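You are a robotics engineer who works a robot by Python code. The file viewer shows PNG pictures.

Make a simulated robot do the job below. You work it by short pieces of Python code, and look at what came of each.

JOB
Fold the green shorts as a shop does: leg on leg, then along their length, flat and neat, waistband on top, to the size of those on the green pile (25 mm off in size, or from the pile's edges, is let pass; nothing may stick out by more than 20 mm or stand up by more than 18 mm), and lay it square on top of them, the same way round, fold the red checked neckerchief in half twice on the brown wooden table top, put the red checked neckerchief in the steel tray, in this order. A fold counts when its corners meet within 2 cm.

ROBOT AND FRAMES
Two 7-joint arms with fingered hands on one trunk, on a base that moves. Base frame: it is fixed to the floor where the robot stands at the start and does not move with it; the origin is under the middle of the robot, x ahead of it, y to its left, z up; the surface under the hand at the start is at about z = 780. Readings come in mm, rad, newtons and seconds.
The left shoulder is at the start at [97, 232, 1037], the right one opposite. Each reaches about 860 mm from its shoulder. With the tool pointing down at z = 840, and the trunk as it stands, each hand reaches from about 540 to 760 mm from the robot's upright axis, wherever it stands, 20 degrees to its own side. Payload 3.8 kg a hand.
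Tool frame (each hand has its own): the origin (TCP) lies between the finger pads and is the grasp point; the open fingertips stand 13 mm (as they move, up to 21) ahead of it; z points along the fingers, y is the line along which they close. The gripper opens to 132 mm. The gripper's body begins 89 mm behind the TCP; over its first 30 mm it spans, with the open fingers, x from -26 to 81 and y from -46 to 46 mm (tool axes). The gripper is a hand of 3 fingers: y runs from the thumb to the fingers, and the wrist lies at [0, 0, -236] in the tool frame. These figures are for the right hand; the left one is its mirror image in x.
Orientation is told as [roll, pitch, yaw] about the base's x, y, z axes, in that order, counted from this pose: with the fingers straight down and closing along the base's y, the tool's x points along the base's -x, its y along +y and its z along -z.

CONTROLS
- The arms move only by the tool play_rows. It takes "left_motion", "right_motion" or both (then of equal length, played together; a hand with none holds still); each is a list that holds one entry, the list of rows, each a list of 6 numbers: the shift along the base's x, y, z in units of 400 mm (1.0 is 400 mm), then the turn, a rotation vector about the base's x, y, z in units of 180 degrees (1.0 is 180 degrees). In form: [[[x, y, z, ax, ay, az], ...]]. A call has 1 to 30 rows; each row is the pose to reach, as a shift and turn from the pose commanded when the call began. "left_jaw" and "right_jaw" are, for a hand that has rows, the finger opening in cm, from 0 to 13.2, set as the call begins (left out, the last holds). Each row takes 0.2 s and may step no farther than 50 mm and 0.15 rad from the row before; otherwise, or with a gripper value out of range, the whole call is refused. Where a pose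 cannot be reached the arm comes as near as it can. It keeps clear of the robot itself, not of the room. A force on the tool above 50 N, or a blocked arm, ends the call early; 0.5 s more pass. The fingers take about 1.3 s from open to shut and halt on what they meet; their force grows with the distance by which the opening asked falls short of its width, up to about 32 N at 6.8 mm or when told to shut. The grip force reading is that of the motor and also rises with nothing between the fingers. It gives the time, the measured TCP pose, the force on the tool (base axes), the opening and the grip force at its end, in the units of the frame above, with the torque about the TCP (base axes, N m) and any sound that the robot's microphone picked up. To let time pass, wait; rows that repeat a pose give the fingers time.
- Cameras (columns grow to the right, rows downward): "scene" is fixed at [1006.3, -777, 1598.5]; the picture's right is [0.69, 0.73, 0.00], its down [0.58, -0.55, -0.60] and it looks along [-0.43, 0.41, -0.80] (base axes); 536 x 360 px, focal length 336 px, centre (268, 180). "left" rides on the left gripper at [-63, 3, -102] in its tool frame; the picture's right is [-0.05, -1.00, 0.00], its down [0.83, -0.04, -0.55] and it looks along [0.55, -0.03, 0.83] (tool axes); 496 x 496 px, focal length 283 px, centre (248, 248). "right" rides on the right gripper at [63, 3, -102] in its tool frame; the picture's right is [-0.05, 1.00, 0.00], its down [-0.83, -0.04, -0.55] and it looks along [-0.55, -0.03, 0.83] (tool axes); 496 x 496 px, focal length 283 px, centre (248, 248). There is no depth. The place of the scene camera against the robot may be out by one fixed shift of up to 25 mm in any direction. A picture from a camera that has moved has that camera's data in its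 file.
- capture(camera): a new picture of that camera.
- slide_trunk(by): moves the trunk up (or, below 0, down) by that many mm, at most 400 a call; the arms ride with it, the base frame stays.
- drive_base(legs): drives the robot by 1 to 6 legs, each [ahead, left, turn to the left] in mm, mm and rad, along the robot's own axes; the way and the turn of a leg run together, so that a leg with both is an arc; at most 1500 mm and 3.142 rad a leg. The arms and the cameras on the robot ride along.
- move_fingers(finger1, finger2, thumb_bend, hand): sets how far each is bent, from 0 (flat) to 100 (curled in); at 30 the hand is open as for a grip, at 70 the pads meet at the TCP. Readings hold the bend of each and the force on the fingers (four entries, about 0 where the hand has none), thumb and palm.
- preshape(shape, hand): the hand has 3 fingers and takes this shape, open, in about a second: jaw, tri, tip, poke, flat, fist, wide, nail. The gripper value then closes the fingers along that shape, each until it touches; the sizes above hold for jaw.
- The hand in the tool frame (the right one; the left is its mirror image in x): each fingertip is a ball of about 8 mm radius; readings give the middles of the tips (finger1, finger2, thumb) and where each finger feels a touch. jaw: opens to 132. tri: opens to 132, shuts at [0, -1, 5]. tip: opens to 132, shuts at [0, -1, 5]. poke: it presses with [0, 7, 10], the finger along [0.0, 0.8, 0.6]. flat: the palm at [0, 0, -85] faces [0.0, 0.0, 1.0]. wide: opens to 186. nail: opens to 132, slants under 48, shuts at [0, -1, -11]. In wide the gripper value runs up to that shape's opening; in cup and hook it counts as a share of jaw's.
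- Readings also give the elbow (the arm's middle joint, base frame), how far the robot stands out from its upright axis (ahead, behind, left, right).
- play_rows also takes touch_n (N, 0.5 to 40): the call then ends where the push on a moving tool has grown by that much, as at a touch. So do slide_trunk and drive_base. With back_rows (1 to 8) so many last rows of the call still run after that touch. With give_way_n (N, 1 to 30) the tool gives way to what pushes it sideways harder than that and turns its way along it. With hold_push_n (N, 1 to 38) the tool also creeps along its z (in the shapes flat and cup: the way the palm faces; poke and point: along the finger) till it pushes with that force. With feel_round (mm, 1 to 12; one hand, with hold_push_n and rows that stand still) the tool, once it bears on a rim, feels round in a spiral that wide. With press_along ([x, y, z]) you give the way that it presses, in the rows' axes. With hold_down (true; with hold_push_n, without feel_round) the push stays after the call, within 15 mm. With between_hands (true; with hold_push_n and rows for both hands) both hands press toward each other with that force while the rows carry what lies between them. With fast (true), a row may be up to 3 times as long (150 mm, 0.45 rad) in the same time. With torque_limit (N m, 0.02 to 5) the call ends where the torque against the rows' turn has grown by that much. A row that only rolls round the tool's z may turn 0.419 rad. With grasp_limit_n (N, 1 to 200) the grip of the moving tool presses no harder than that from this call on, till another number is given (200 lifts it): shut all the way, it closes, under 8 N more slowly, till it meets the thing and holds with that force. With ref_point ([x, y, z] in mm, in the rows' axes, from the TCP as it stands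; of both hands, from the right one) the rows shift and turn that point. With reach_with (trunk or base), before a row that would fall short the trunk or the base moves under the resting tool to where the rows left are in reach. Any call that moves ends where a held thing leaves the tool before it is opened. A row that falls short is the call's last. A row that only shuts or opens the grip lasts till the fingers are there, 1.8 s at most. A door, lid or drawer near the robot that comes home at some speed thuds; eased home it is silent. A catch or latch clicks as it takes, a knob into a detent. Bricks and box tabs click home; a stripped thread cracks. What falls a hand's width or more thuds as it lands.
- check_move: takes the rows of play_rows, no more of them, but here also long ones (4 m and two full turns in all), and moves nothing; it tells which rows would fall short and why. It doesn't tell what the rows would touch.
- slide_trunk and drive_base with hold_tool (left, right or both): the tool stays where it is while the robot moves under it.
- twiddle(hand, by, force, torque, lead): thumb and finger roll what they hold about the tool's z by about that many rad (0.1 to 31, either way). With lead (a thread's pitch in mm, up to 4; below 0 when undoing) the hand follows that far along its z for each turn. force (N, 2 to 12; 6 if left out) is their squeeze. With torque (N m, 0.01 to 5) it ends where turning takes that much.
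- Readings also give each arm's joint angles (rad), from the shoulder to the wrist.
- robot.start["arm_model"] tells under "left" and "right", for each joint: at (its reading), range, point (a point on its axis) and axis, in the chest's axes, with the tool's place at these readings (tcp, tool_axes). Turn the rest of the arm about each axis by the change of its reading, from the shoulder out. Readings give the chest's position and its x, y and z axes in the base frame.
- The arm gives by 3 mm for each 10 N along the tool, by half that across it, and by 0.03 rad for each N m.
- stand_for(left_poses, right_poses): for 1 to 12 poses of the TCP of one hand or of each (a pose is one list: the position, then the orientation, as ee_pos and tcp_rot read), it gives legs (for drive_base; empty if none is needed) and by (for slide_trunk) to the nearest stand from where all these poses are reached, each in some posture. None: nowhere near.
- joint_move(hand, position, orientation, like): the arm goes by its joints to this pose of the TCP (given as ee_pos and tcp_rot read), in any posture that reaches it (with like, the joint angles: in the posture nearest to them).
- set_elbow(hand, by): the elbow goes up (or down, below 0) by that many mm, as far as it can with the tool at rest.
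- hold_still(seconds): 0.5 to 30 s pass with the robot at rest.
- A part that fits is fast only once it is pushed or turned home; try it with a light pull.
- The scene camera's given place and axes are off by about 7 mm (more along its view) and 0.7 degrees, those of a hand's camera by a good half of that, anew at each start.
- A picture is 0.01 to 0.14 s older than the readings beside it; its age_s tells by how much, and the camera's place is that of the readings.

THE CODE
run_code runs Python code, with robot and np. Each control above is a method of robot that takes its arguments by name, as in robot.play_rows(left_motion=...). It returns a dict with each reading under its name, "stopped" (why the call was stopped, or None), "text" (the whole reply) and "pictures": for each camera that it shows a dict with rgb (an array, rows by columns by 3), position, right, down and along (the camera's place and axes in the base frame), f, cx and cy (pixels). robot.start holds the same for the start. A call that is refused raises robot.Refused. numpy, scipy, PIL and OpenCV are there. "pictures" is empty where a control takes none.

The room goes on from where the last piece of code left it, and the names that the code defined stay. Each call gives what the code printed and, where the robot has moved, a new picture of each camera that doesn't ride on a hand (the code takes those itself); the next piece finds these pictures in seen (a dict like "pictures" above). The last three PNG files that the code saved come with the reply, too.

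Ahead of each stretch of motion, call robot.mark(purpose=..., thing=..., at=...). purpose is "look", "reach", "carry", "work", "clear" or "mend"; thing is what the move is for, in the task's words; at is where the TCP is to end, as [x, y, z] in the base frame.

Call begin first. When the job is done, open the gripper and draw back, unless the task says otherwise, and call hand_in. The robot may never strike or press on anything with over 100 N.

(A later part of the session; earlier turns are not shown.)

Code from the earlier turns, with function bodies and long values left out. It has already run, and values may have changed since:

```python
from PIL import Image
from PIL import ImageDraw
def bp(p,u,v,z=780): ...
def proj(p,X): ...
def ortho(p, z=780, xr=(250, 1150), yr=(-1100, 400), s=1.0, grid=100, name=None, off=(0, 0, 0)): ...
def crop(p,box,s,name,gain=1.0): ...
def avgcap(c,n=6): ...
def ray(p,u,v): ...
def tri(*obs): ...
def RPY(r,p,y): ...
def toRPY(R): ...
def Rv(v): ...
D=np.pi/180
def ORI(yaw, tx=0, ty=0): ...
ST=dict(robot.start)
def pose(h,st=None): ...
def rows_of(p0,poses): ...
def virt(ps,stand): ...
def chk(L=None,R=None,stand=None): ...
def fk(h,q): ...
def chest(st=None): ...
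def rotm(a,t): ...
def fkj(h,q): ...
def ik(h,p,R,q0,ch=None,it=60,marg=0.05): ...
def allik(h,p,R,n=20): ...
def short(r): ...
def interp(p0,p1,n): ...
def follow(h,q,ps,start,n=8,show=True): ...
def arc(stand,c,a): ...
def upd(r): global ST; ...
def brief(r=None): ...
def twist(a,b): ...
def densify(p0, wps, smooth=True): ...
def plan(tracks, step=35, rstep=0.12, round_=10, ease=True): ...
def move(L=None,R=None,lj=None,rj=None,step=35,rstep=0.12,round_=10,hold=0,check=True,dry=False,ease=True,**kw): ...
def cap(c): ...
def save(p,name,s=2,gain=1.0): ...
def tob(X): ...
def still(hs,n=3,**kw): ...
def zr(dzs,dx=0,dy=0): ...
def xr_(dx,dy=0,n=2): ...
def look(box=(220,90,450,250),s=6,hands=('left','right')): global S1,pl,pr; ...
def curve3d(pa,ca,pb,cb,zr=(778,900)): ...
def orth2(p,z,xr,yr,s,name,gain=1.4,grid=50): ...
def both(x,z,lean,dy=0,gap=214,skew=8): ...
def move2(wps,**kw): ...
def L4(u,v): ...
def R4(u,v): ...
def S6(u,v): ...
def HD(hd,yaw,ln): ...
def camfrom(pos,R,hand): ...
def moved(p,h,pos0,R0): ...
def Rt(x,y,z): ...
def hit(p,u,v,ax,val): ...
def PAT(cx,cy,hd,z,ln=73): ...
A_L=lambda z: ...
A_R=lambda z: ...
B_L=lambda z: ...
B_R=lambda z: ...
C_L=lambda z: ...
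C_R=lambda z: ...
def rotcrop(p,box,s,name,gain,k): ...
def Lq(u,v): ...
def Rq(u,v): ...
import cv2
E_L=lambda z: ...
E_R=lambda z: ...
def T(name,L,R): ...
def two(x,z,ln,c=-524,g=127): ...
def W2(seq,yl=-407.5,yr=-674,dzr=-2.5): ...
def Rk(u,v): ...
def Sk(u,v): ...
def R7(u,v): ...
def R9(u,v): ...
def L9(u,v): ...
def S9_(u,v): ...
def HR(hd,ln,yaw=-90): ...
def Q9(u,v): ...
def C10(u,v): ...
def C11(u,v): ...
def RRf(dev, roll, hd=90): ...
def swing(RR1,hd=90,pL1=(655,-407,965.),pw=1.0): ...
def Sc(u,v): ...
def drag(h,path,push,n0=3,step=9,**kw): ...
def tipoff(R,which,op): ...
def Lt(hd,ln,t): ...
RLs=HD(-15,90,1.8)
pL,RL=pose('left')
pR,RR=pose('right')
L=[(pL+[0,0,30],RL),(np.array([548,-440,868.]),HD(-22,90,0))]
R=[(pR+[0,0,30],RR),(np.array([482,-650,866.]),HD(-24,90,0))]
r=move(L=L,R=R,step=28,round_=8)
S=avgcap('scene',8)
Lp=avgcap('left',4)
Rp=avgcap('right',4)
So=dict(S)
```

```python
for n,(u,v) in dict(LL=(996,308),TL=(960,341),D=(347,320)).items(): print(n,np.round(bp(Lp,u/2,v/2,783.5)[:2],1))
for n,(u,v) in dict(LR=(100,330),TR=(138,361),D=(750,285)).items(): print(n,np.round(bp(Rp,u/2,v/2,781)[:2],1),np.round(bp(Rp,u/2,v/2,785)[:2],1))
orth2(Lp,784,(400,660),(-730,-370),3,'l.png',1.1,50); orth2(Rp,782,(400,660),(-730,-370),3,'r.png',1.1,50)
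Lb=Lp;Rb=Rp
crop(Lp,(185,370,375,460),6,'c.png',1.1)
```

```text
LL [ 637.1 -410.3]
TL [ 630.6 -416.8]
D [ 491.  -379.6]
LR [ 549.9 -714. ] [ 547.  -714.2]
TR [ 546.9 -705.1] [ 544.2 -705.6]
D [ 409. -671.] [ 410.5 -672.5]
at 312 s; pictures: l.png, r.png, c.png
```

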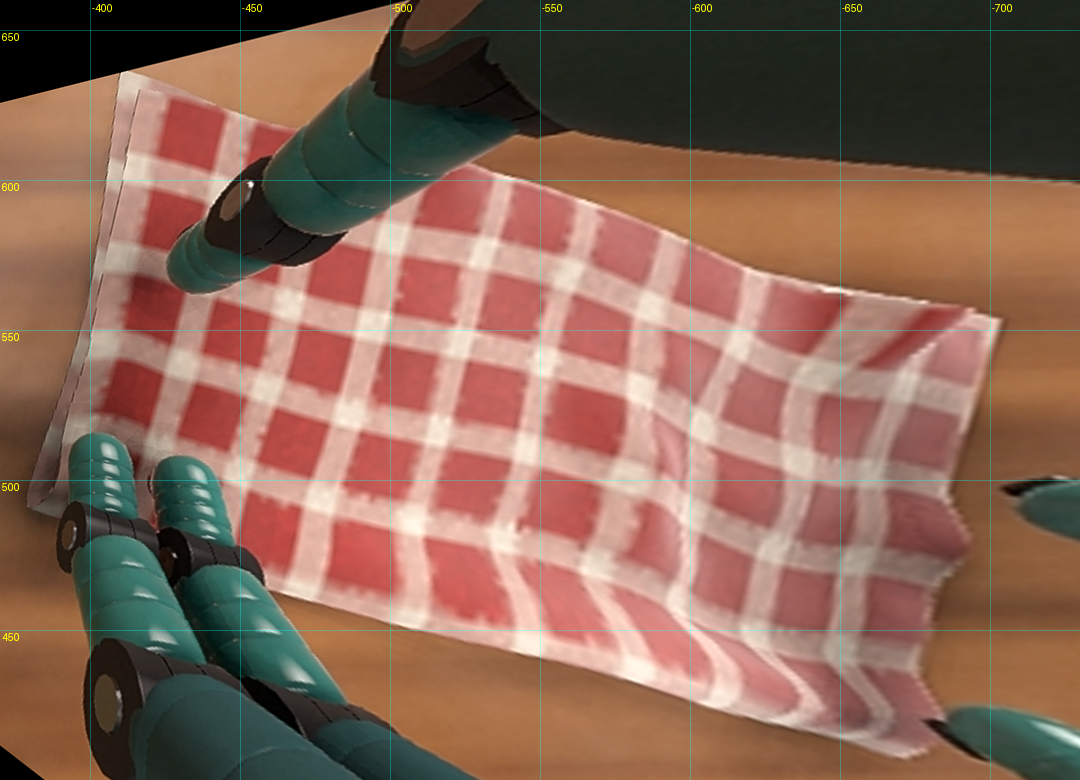

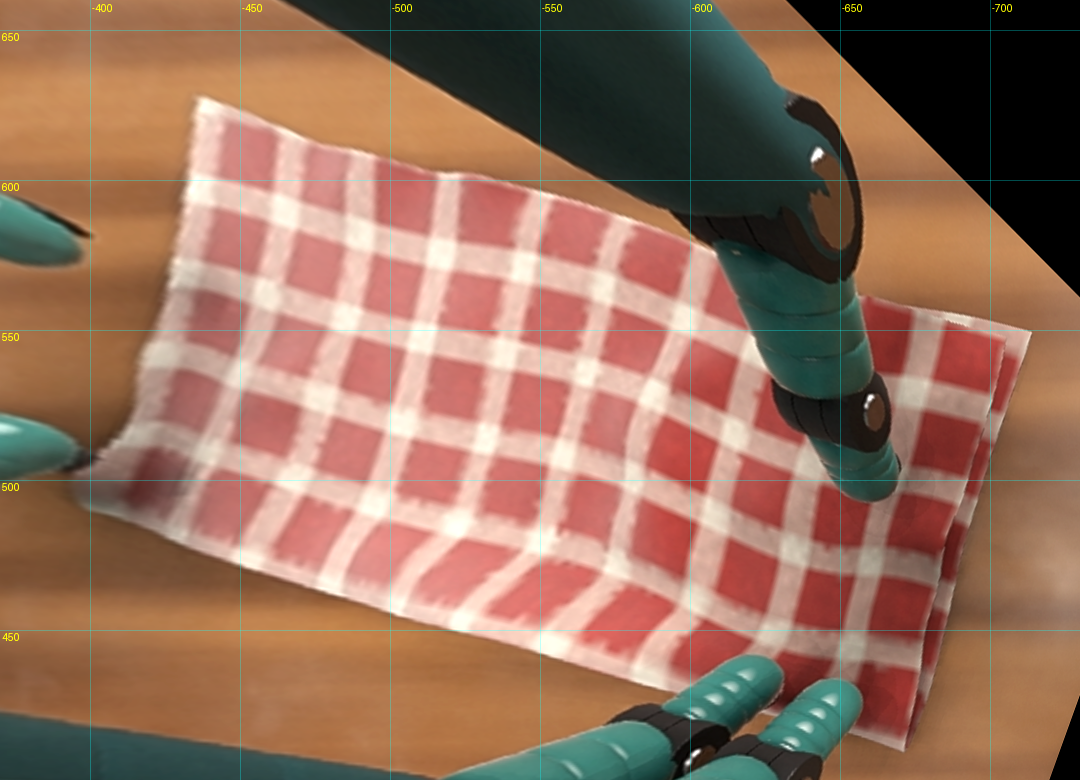

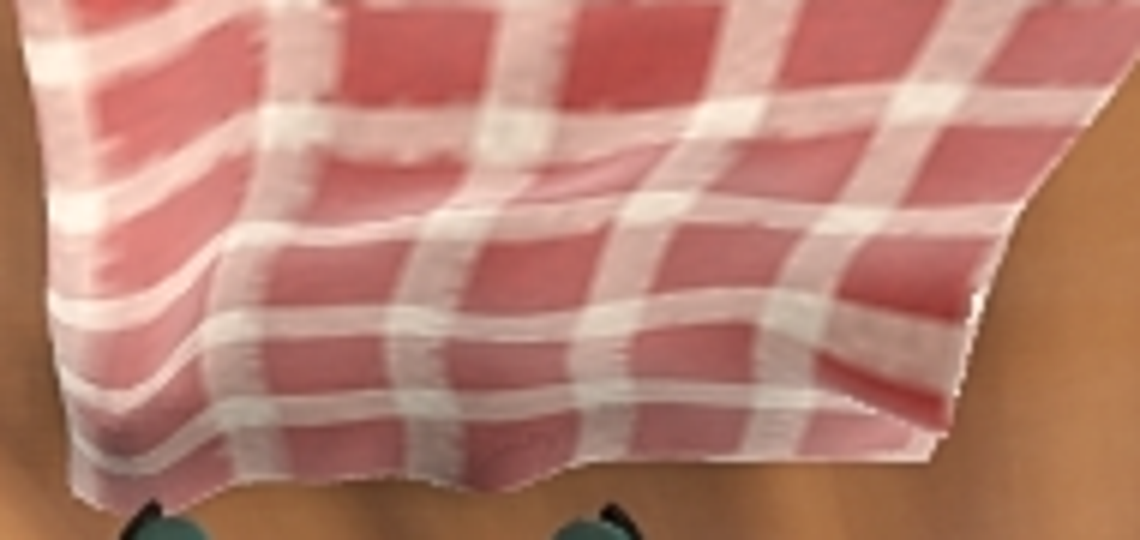

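```python
hd=73.6
uh=np.array([np.cos(hd*D),np.sin(hd*D),0]); wh=np.array([uh[1],-uh[0],0])
M0=np.array([447.,-531.,0])
pL,RL=pose('left'); pR,RR=pose('right')
Rpin=HD(hd,90,-2.8); Rv0=HD(hd,90,0)
Lh=M0+16*wh+[0,0,860]
L=[(pL+[0,-3,35],RL),(np.array([490,-470,865.]),HD(30,90,0)),(Lh+[-3,14,0],Rv0)]
R=[(pR+[6,0,30],RR),(np.array([520,-650,850.]),HD(30,90,0)),(np.array([550,-634,825.]),Rpin)]
move(L=L,R=R,dry=True)
for sep in (112,105,98):
    a=M0+18*wh; b=a+sep*wh
    print(sep,short(chk(L=[(Lh+[-3,14,0],Rv0),(a+[0,0,850],Rv0),(a+[0,0,794],Rv0),(a+[0,0,980],Rv0)],R=[(np.array([550,-634,825.]),Rpin),(b+[0,0,850],Rv0),(b+[0,0,792],Rv0),(b+[0,0,980],Rv0)])))
```

```text
CHECK 16 rows: every row is in reach
112 every row is in reach
105 every row is in reach
98 every row is in reach
at 312 s; pictures: scene
```

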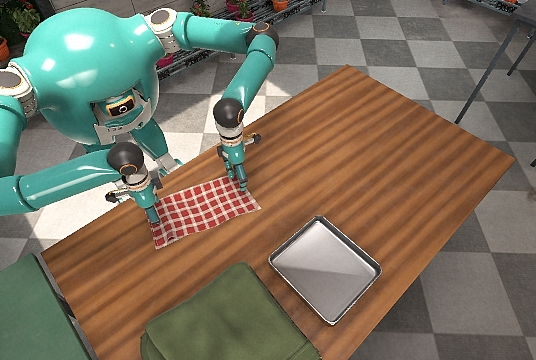

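```python
robot.mark(purpose='reach',thing='red checked neckerchief',at=[550,-634,825])
r=move(L=L,R=R,lj=5.6,rj=0.3)
print(ST['left_fingertips'],ST['right_fingertips'])
Lp=avgcap('left',4); Rp=avgcap('right',4)
save(Lp,'l.png',2,1.2); save(Rp,'r.png',2,1.1); orth2(Rp,783,(480,620),(-730,-570),6,'o.png',1.1,20)
```

```text
stopped: None | t 315.1 []
left [458.7, -521.0, 859.8] [-1.000e-01  0.000e+00  1.635e+02] F [4.1, -0.9, 3.9] open 55.9 gf 0.0 ff [0.0, 0.0, 0.0, 0.1, 0.1, 0.0] q [ 2.24  0.84 -1.41  1.72 -1.36  1.53  2.64]
right [549.6, -633.9, 824.1] [ 2.900e+00 -1.000e-01  1.635e+02] F [2.2, 0.1, 1.7] open 4.4 gf 0.0 ff [0.1, 0.0, 0.1, 0.0, 0.0, 0.0] q [ 1.96  0.78 -1.13  1.39 -1.63  1.75 -0.23]
base [-31.0, -559.6, 0.019] chest [17.4, -554.2, 1024.7]
[[-11.7, 35.4, 4.8], [11.8, 36.0, 5.3], [-0.8, -36.9, 4.0]] [[12.1, 9.2, 5.2], [-11.3, 9.6, 4.7], [-0.4, -11.7, 3.9]]
at 315 s; pictures: scene, l.png, r.png, o.png
```

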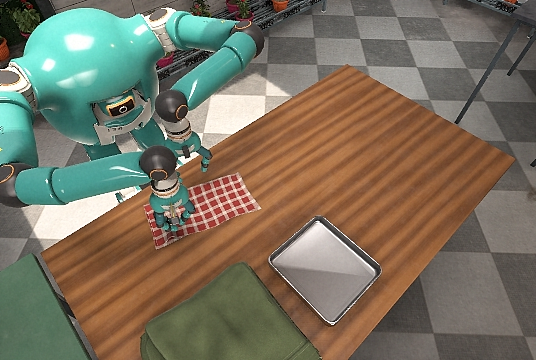

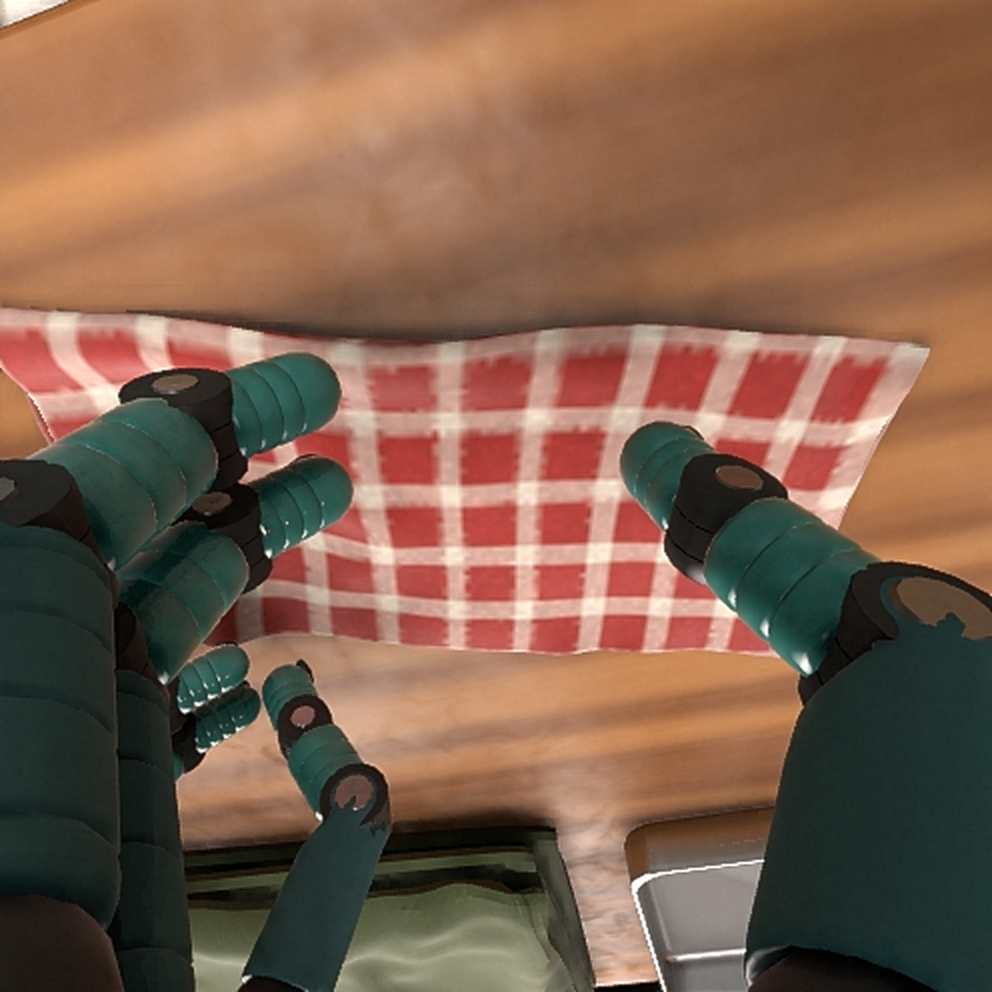

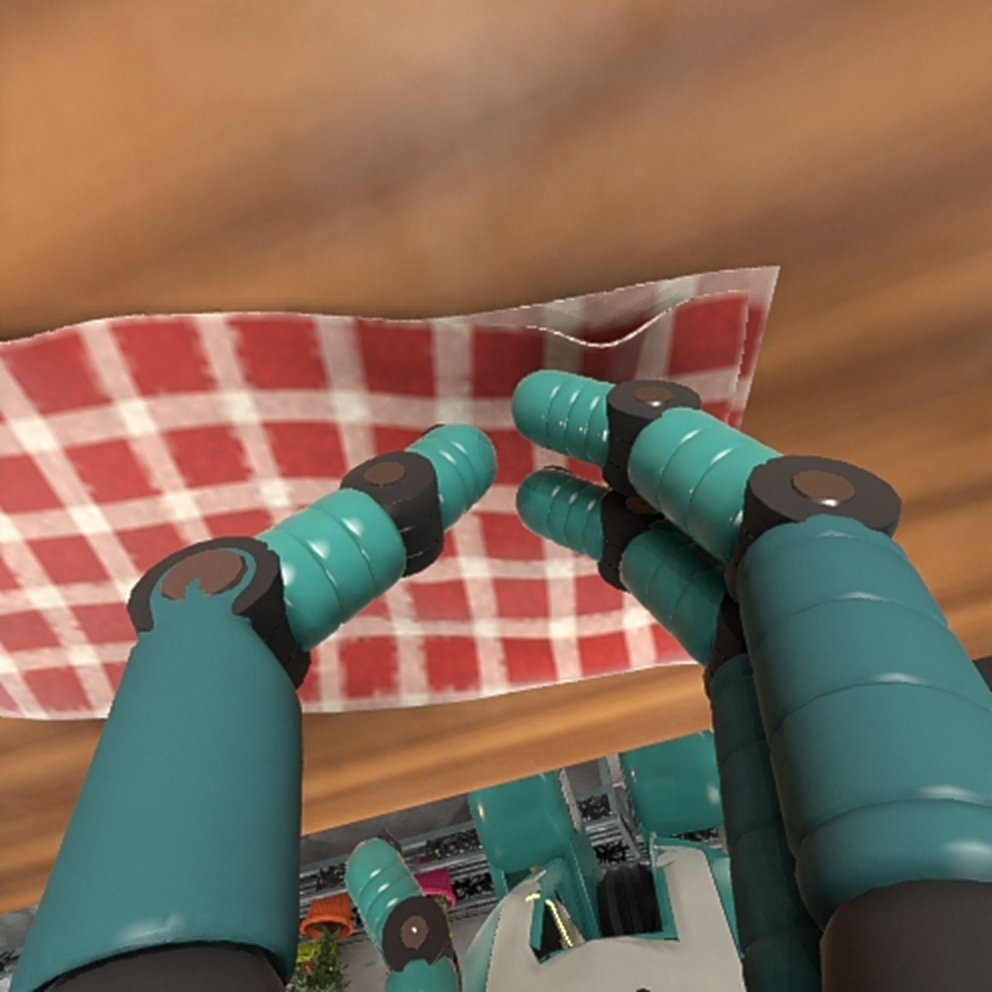

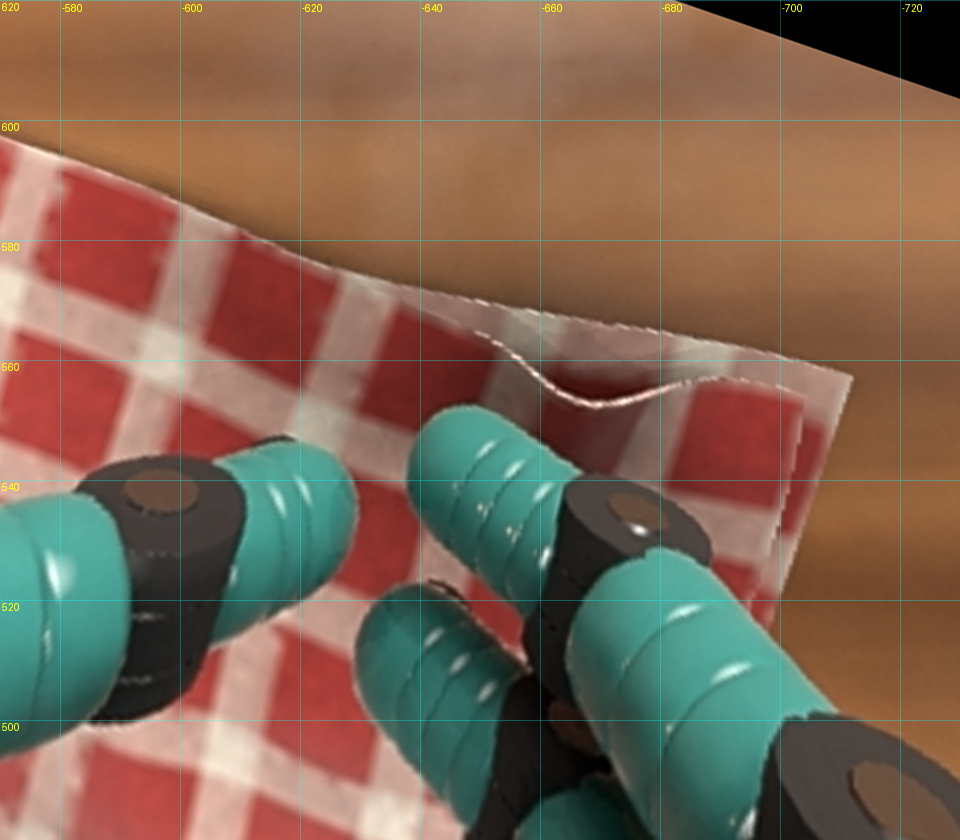

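```python
robot.mark(purpose='work',thing='red checked neckerchief',at=[551,-634,792])
r=move(R=[(np.array([551,-634,794.]),Rpin)],step=14,round_=0)
r=still(['right'],6,hold_push_n=8,press_along=[0,0,-1],hold_down=True); print(ST['right_fingertips'],ST['right_moment'])
r=upd(robot.move_fingers(finger1=45,finger2=45,hand='right')); brief(r); print(r['right_fingertips'],r['right_bend'],r.get('right_touch'),r['right_moment'])
Lp=avgcap('left',4); Rp=avgcap('right',4)
save(Lp,'l.png',2,1.2); save(Rp,'r.png',2,1.1); orth2(Rp,782,(480,640),(-740,-520),5,'o.png',1.1,20)
```

```text
stopped: None | t 316.7 []
left [458.9, -520.9, 859.8] [-1.000e-01  0.000e+00  1.634e+02] F [4.1, -1.0, 4.2] open 55.9 gf 0.1 ff [0.0, 0.0, 0.1, 0.0, 0.0, 0.1] q [ 2.24  0.84 -1.41  1.72 -1.36  1.53  2.63]
right [550.9, -634.5, 794.6] [  2.8   0.  163.5] F [2.5, -0.2, 1.9] open 4.4 gf 0.1 ff [0.0, 0.0, 0.1, 0.0, 0.0, 0.1] q [ 1.92  0.77 -1.15  1.4  -1.67  1.7  -0.23]
base [-31.0, -559.6, 0.019] chest [17.3, -554.4, 1024.7]
stopped: None | t 318.3 []
left [458.5, -520.8, 859.9] [-1.000e-01  0.000e+00  1.634e+02] F [4.0, -1.0, 4.0] open 55.9 gf 0.1 ff [0.0, 0.0, 0.0, 0.0, 0.0, 0.1] q [ 2.24  0.84 -1.41  1.72 -1.36  1.53  2.63]
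right [551.1, -632.9, 791.0] [2.500e+00 1.000e-01 1.635e+02] F [2.0, 1.0, 7.9] open 4.2 gf 0.0 ff [0.0, 0.0, 0.0, 0.0, 0.0, 0.1] q [ 1.91  0.77 -1.15  1.4  -1.67  1.69 -0.23]
base [-31.0, -559.6, 0.019] chest [16.9, -554.1, 1024.9]
[[12.1, 9.2, 5.2], [-11.3, 9.6, 4.7], [0.0, -10.3, 3.8]] [0.11, 0.44, -0.01]
stopped: None | t 319.6 []
left [458.5, -520.7, 860.0] [-1.000e-01  0.000e+00  1.634e+02] F [3.9, -1.0, 4.0] open 55.9 gf 0.2 ff [0.0, 0.0, 0.1, 0.0, 0.1, 0.0] q [ 2.24  0.84 -1.41  1.72 -1.36  1.53  2.63]
right [551.3, -632.9, 791.9] [2.500e+00 1.000e-01 1.635e+02] F [2.1, 1.2, 9.1] open 23.5 gf 0.1 ff [0.1, 0.0, 0.1, 0.0, 0.1, 0.1] q [ 1.91  0.77 -1.15  1.4  -1.67  1.69 -0.23]
base [-31.0, -559.6, 0.019] chest [16.9, -554.1, 1024.9]
[[10.9, 26.4, 7.3], [-11.9, 30.4, 6.5], [0.5, -9.5, 4.1]] [58.0, 56.0, 70.0] None [0.07, 0.45, -0.01]
at 320 s; pictures: scene, l.png, r.png, o.png
```

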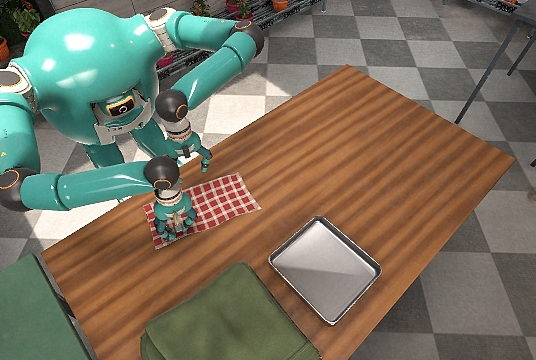

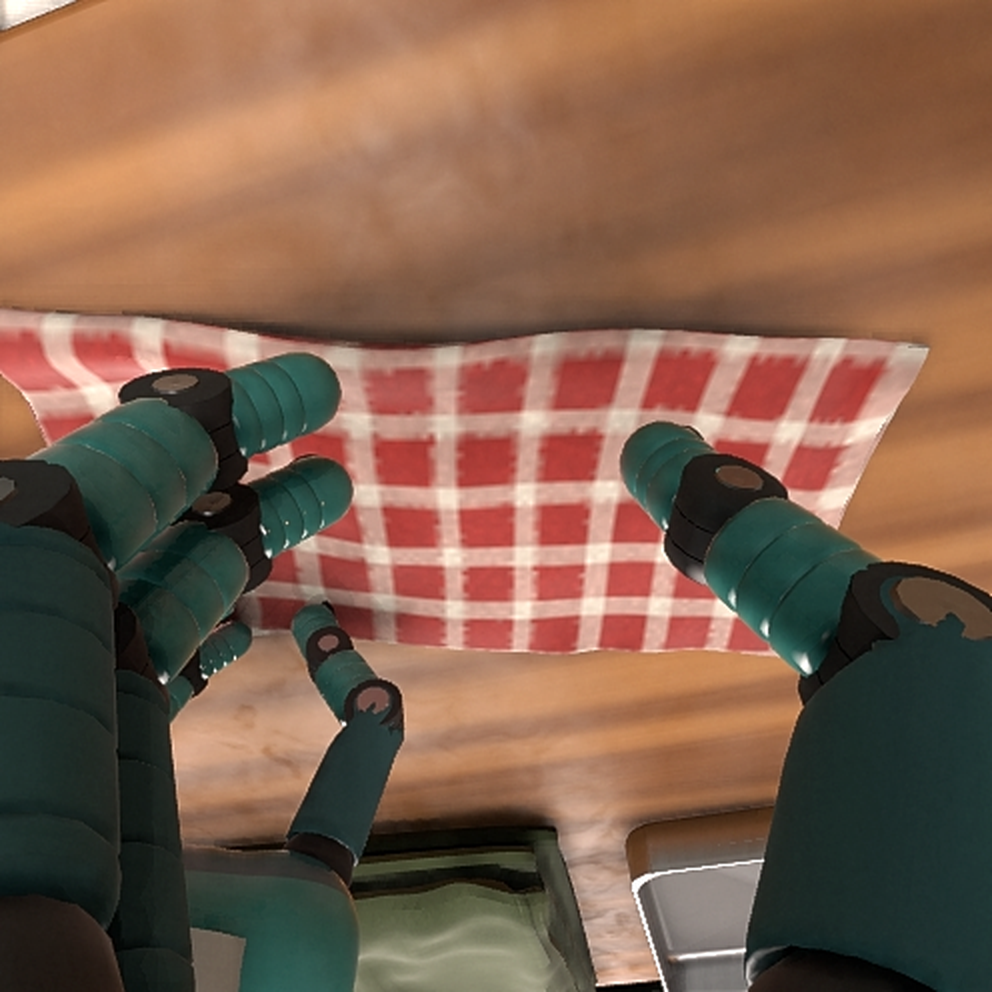

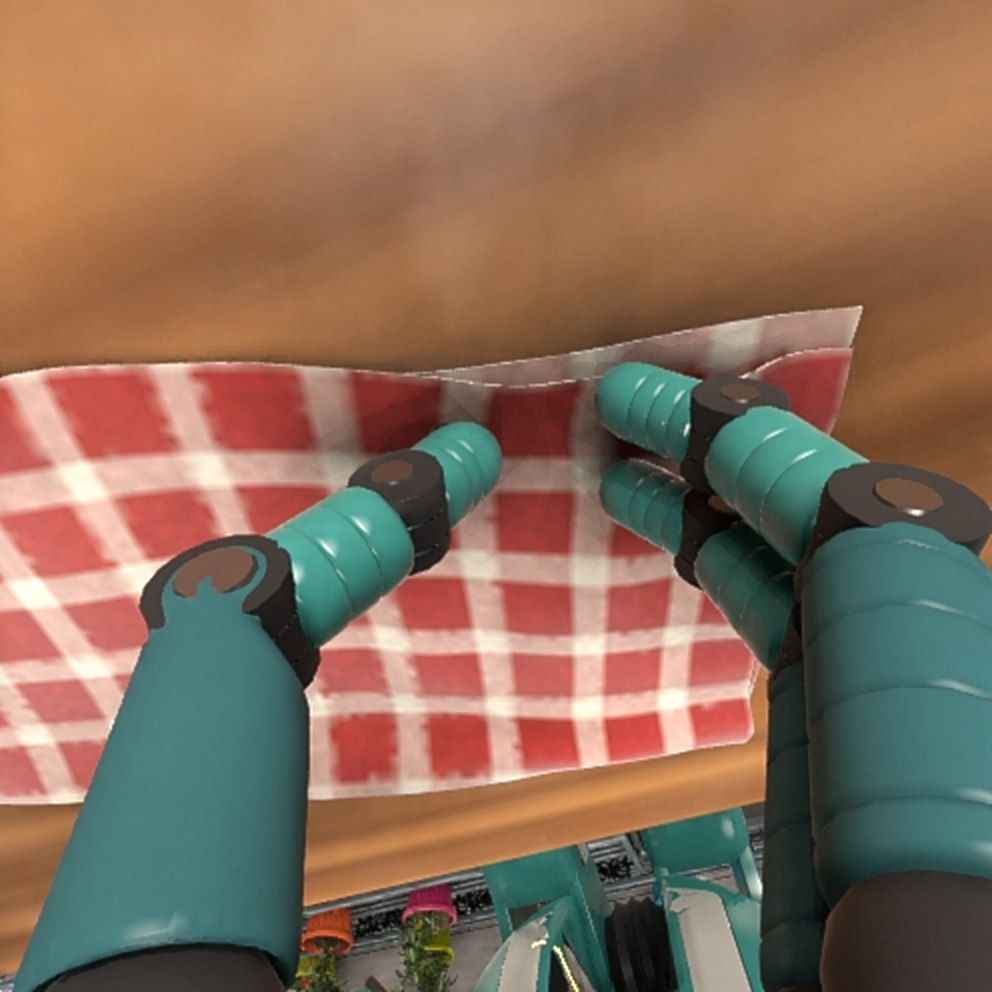

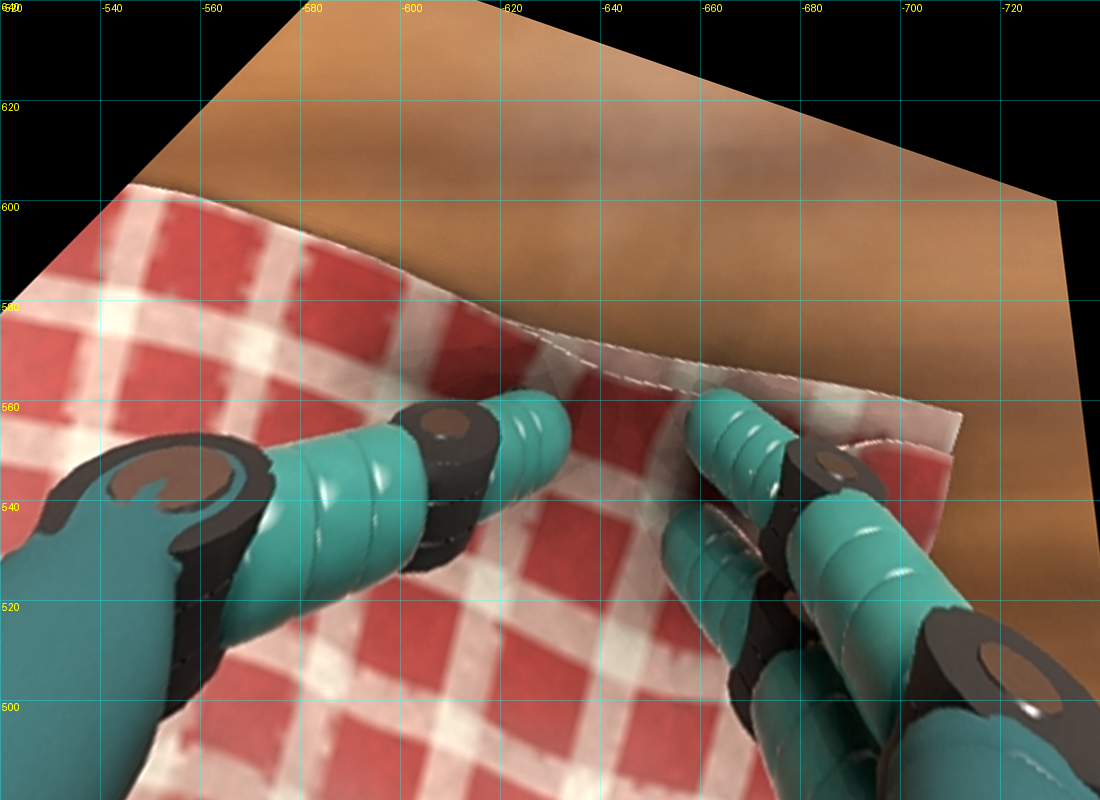

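```python
robot.mark(purpose='reach',thing='red checked neckerchief',at=[570,-567,840])
pR,RR=pose('right')
r=move(R=[(pR+[0,0,22],RR)],step=24,ease=False)
a=M0+20*wh; b=M0+127*wh
r=move(L=[(a+[0,0,852],Rv0),(a+[0,0,842],Rv0)],R=[((pose('right')[0]+b+[0,0,850])/2+[0,0,8],Rv0),(b+[0,0,840],Rv0)],rj=5.6,step=25)
Lp=avgcap('left',4); Rp=avgcap('right',4);S=avgcap('scene',8); So=dict(S); So['position']=np.array(S['position'])+[18,14,0]
save(Lp,'l.png',2,1.2); save(Rp,'r.png',2,1.1); orth2(So,783,(380,700),(-760,-340),3,'o.png',gain=1.1,grid=50)
```

```text
stopped: stopped in row 1 (right hand): the held thing left the tool; the commanded pose is now the measured one | t 320.6 []
left [458.9, -520.9, 860.0] [-1.000e-01  0.000e+00  1.634e+02] F [4.1, -0.8, 4.1] open 55.9 gf 0.0 ff [0.0, 0.0, 0.0, 0.1, 0.0, 0.0] q [ 2.24  0.84 -1.41  1.72 -1.36  1.53  2.63]
right [550.6, -633.7, 809.0] [  2.7   0.  163.4] F [2.3, -0.2, 1.9] open 46.2 gf 0.0 ff [0.0, 0.0, 0.0, 0.0, 0.0, 0.0] q [ 1.94  0.77 -1.14  1.39 -1.65  1.72 -0.23]
base [-31.0, -559.6, 0.019] chest [17.3, -554.3, 1024.9]
stopped: None | t 321.9 []
left [466.0, -536.4, 841.9] [-1.000e-01  0.000e+00  1.634e+02] F [4.0, -0.7, 4.0] open 55.9 gf 0.0 ff [0.0, 0.1, 0.0, 0.0, 0.0, 0.0] q [ 2.22  0.78 -1.43  1.66 -1.39  1.51  2.63]
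right [568.3, -567.1, 839.9] [-1.000e-01 -1.000e-01  1.634e+02] F [2.3, 0.0, 1.7] open 55.7 gf 0.0 ff [0.0, 0.0, 0.0, 0.0, 0.0, 0.0] q [ 2.04  0.6  -1.13  1.18 -1.64  1.73 -0.25]
base [-31.0, -559.6, 0.019] chest [17.4, -554.3, 1024.9]
at 322 s; pictures: scene, l.png, r.png, o.png
```

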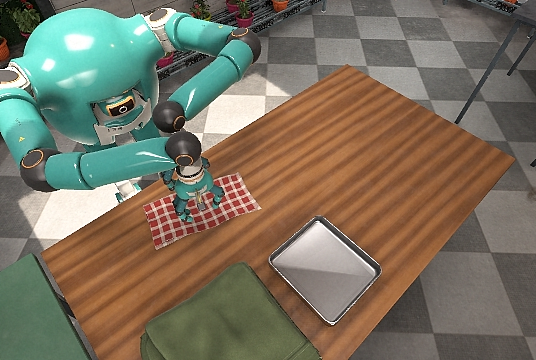

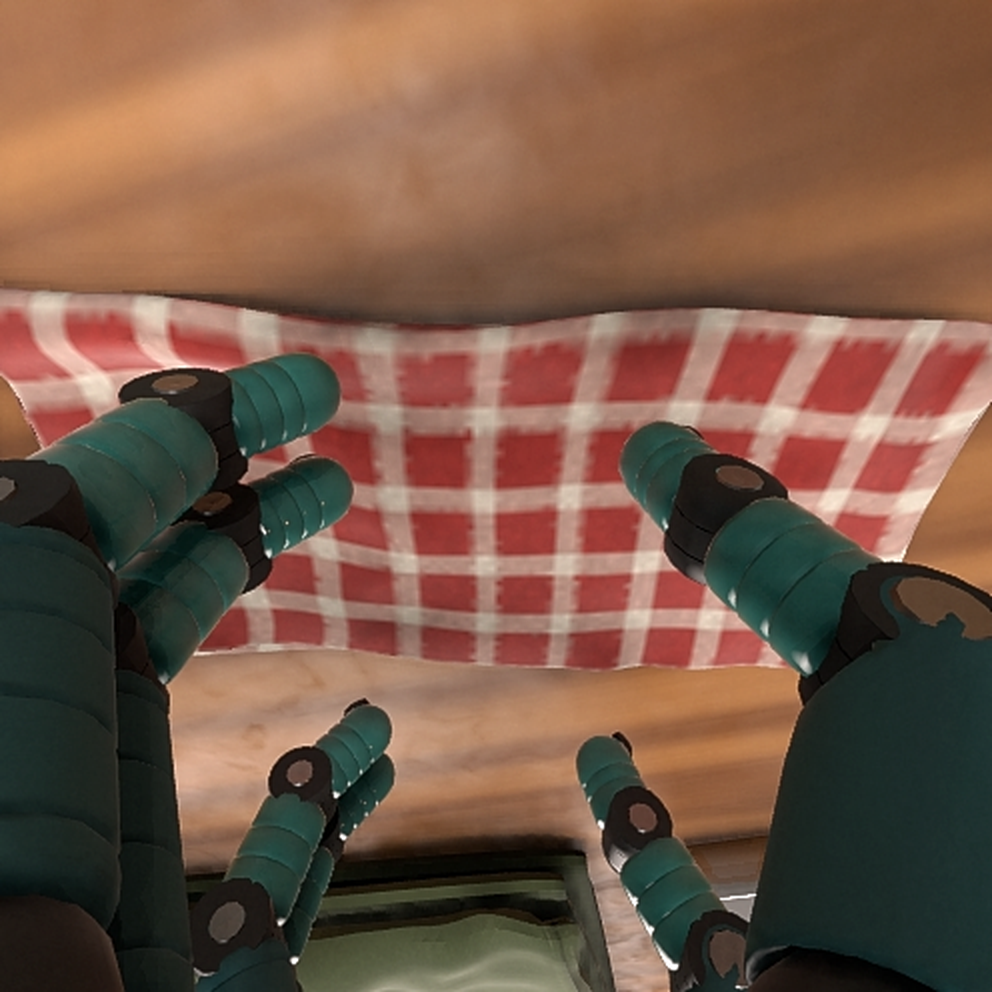

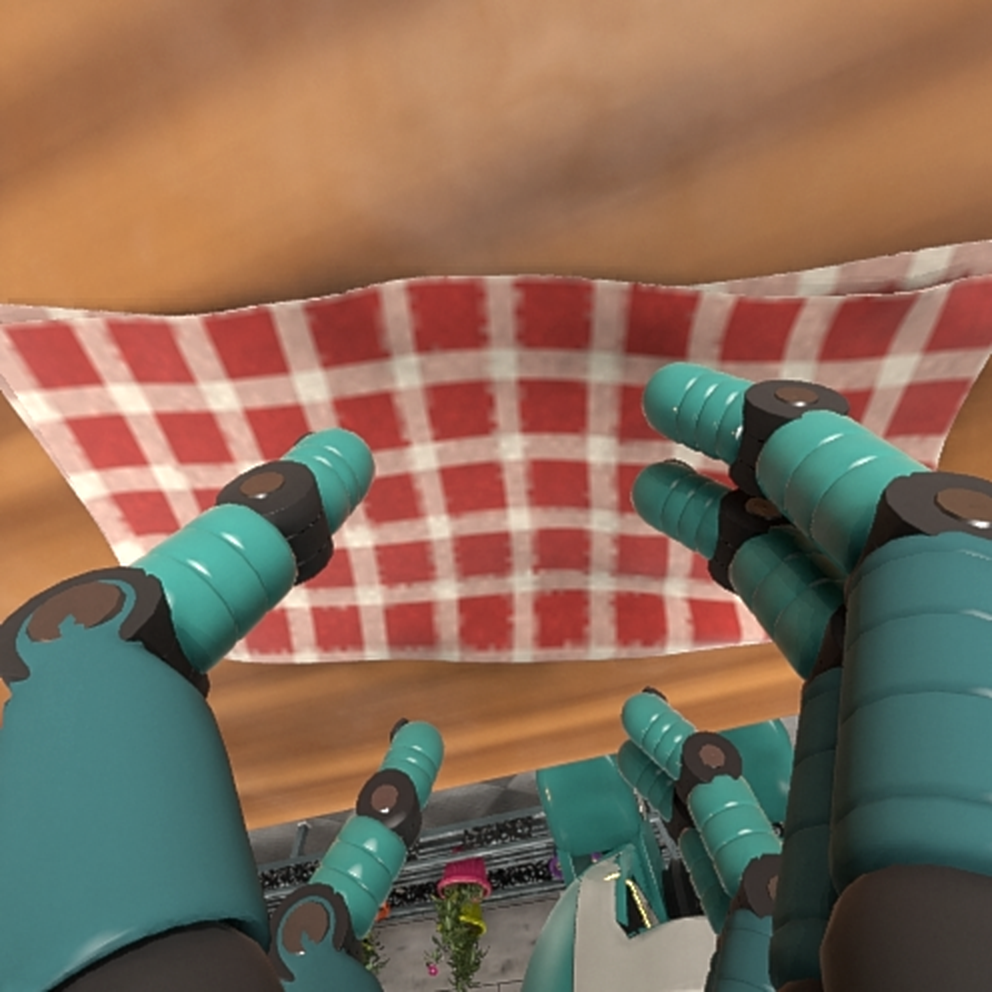

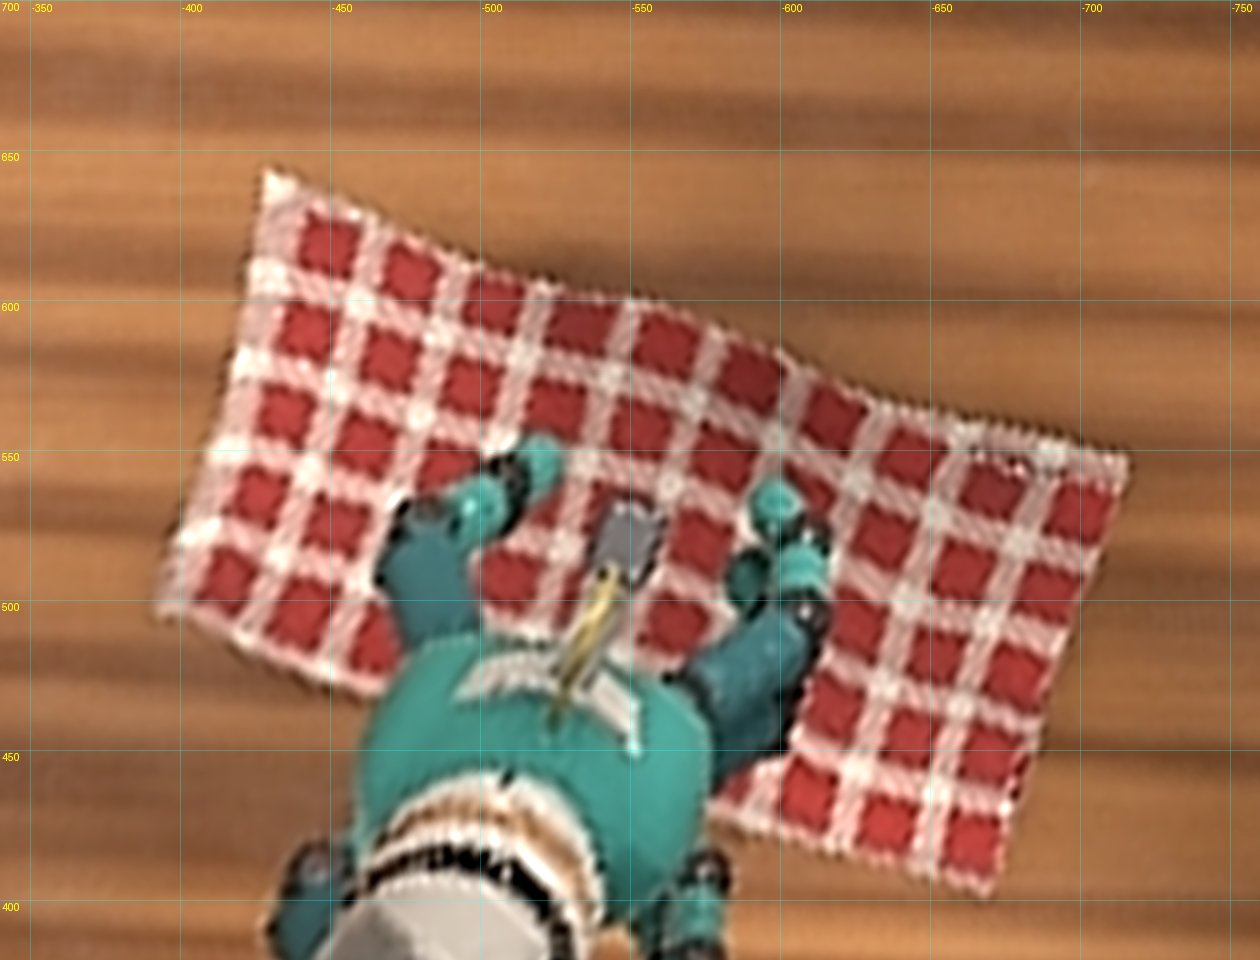

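```python
def orthF(p,O,eu,ew,z,ur,wr,s,name=None,gain=1.1,grid=20,marks=()):
    H=int((wr[1]-wr[0])*s);W=int((ur[1]-ur[0])*s)
    ws=wr[1]-(np.arange(H)+.5)/s; us=ur[1]-(np.arange(W)+.5)/s
    Wg,Ug=np.meshgrid(ws,us,indexing='ij')
    X=np.array([O[0],O[1],z])+Wg[...,None]*ew+Ug[...,None]*eu
    uv,zc=proj(p,X); uv[zc<=0]=-100
    o=cv2.remap(p['rgb'],(uv[...,0]-.5).astype('f4'),(uv[...,1]-.5).astype('f4'),cv2.INTER_CUBIC)
    im=Image.fromarray(np.clip(o*gain,0,255).astype('u1')); d_=ImageDraw.Draw(im,'RGBA')
    for x in range(int(np.ceil(wr[0]/grid))*grid,wr[1]+1,grid):
        r_=(wr[1]-x)*s; d_.line([(0,r_),(W,r_)],fill=(0,255,255,70)); d_.text((2,r_+1),str(x),fill=(255,255,0))
    for y in range(int(np.ceil(ur[0]/grid))*grid,ur[1]+1,grid):
        c=(ur[1]-y)*s; d_.line([(c,0),(c,H)],fill=(0,255,255,160 if y==0 else 70)); d_.text((c+2,2),str(y),fill=(255,255,0))
    for (u_,w_) in marks:
        c=(ur[1]-u_)*s; r_=(wr[1]-w_)*s; d_.ellipse([c-4,r_-4,c+4,r_+4],outline=(0,0,255,255),width=2)
    if name: im.save(name)
    return im
orthF(So,M0,uh,wh,783,(-175,175),(-25,180),4,'s.png')
orthF(Lp,M0,uh,wh,786,(-175,175),(-25,180),4,'l.png',1.25)
orthF(Rp,M0,uh,wh,783,(-175,175),(-25,180),4,'r.png')
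```

```text
at 322 s; pictures: s.png, l.png, r.png
```

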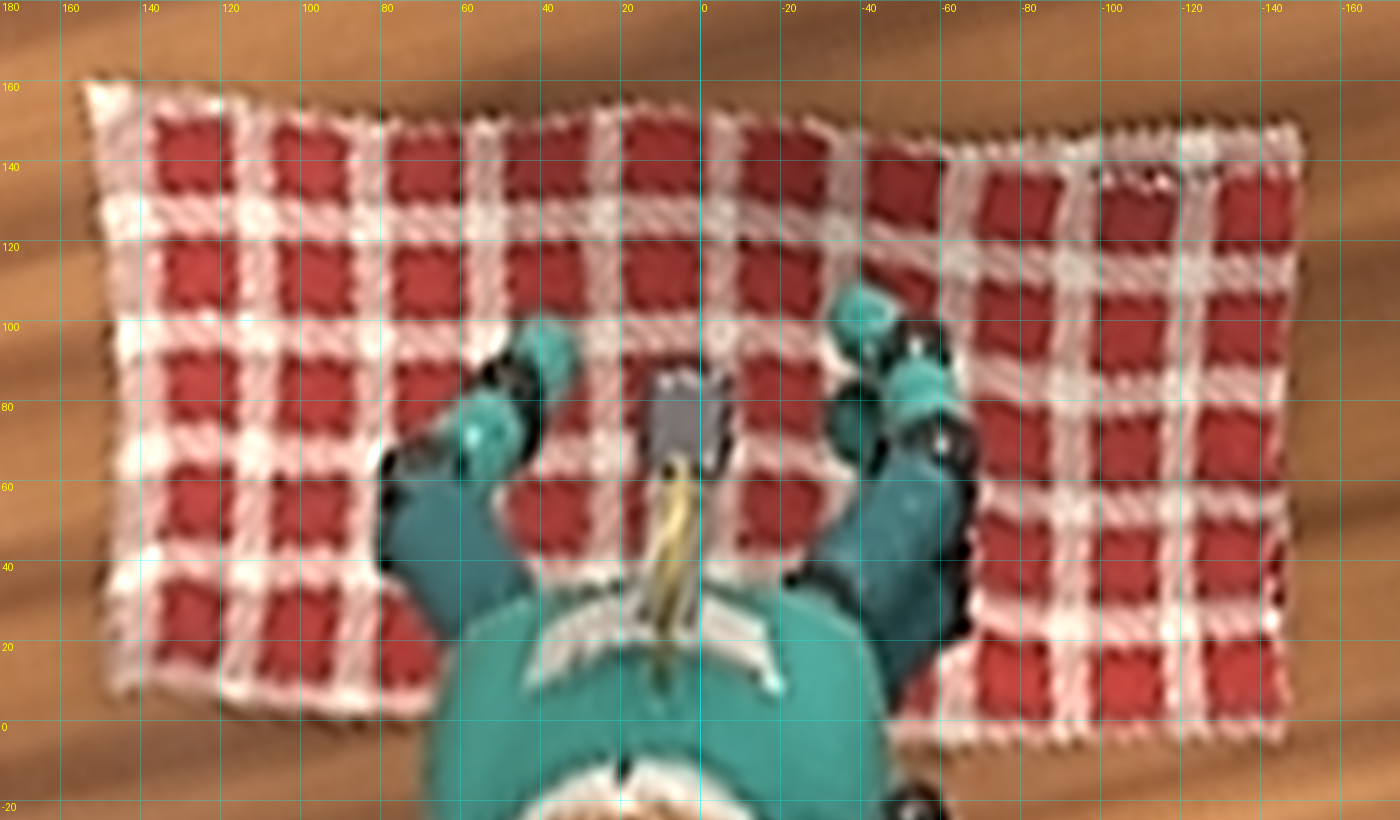

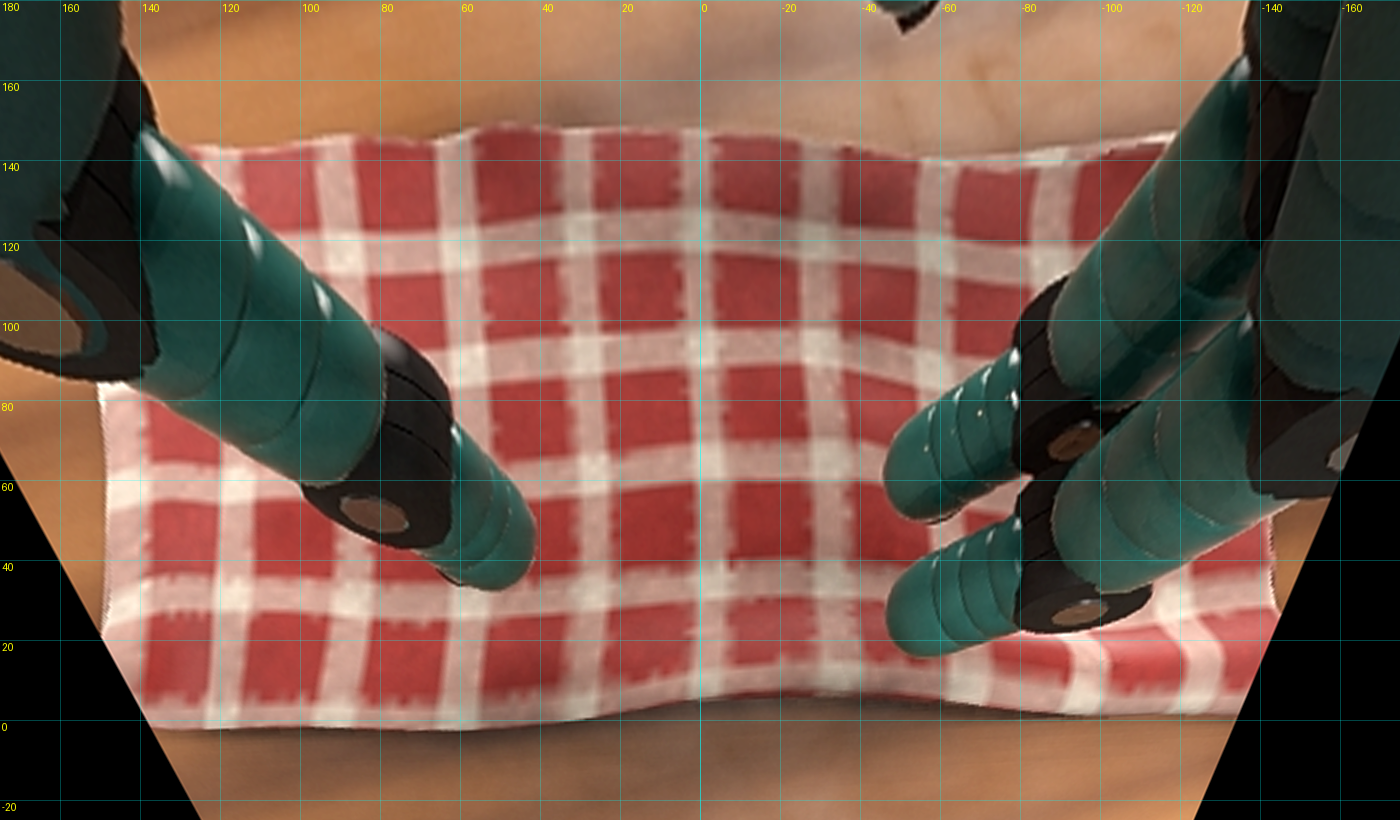

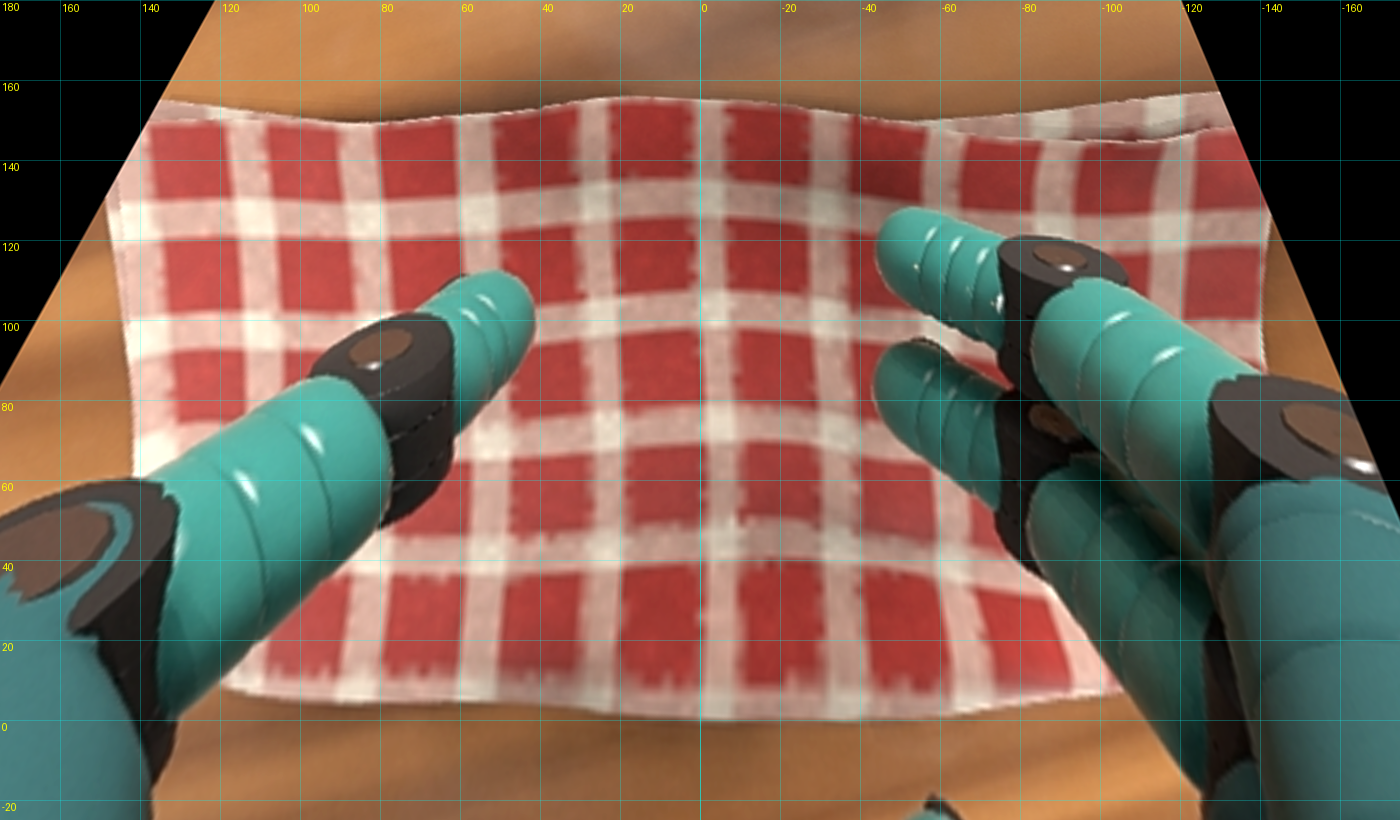

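```python
Rg=HD(hd,90,-0.9)
a=M0+19*wh+8*uh; b=M0+128*wh+6.5*uh
robot.mark(purpose='reach',thing='red checked neckerchief',at=list(np.round(b+[0,0,792])))
r=move(L=[(a+[0,0,815],Rg),(a+[0,0,798.5],Rg)],R=[(b+[0,0,813],Rg),(b+[0,0,796],Rg)],step=18,round_=4,hold=1)
m0={h:np.array(ST[h+'_moment']) for h in ('left','right')}; f0={h:np.array(ST[h+'_wrist_force']) for h in ('left','right')}; print(m0,ST['left_fingertips'],ST['right_fingertips'])
Lp=avgcap('left',4); Rp=avgcap('right',4)
orthF(Lp,M0,uh,wh,788,(-80,90),(-20,70),8,'l.png',1.35,grid=10)
orthF(Rp,M0,uh,wh,785,(-80,90),(85,175),8,'r.png',1.2,grid=10)
```

```text
stopped: None | t 323.2 []
left [467.5, -528.7, 798.5] [ 1.100e+00 -1.000e-01  1.639e+02] F [4.2, -1.0, 3.9] open 55.9 gf 0.1 ff [0.0, 0.1, 0.1, 0.1, 0.1, 0.0] q [ 2.14  0.79 -1.46  1.69 -1.45  1.43  2.63]
right [572.0, -561.1, 795.3] [  0.8  -0.2 163.8] F [2.5, 0.0, 2.0] open 55.7 gf 0.1 ff [0.0, 0.1, 0.0, 0.0, 0.0, 0.1] q [ 1.99  0.56 -1.16  1.13 -1.68  1.67 -0.28]
base [-31.0, -559.6, 0.019] chest [17.4, -554.3, 1024.9]
{'left': array([ 0.25,  0.65, -0.04]), 'right': array([0.03, 0.49, 0.  ])} [[-11.7, 35.4, 4.8], [11.8, 36.0, 5.3], [-0.8, -36.9, 4.0]] [[12.2, 36.0, 4.8], [-12.1, 36.0, 6.8], [0.0, -36.9, 4.3]]
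at 323 s; pictures: scene, l.png, r.png
```

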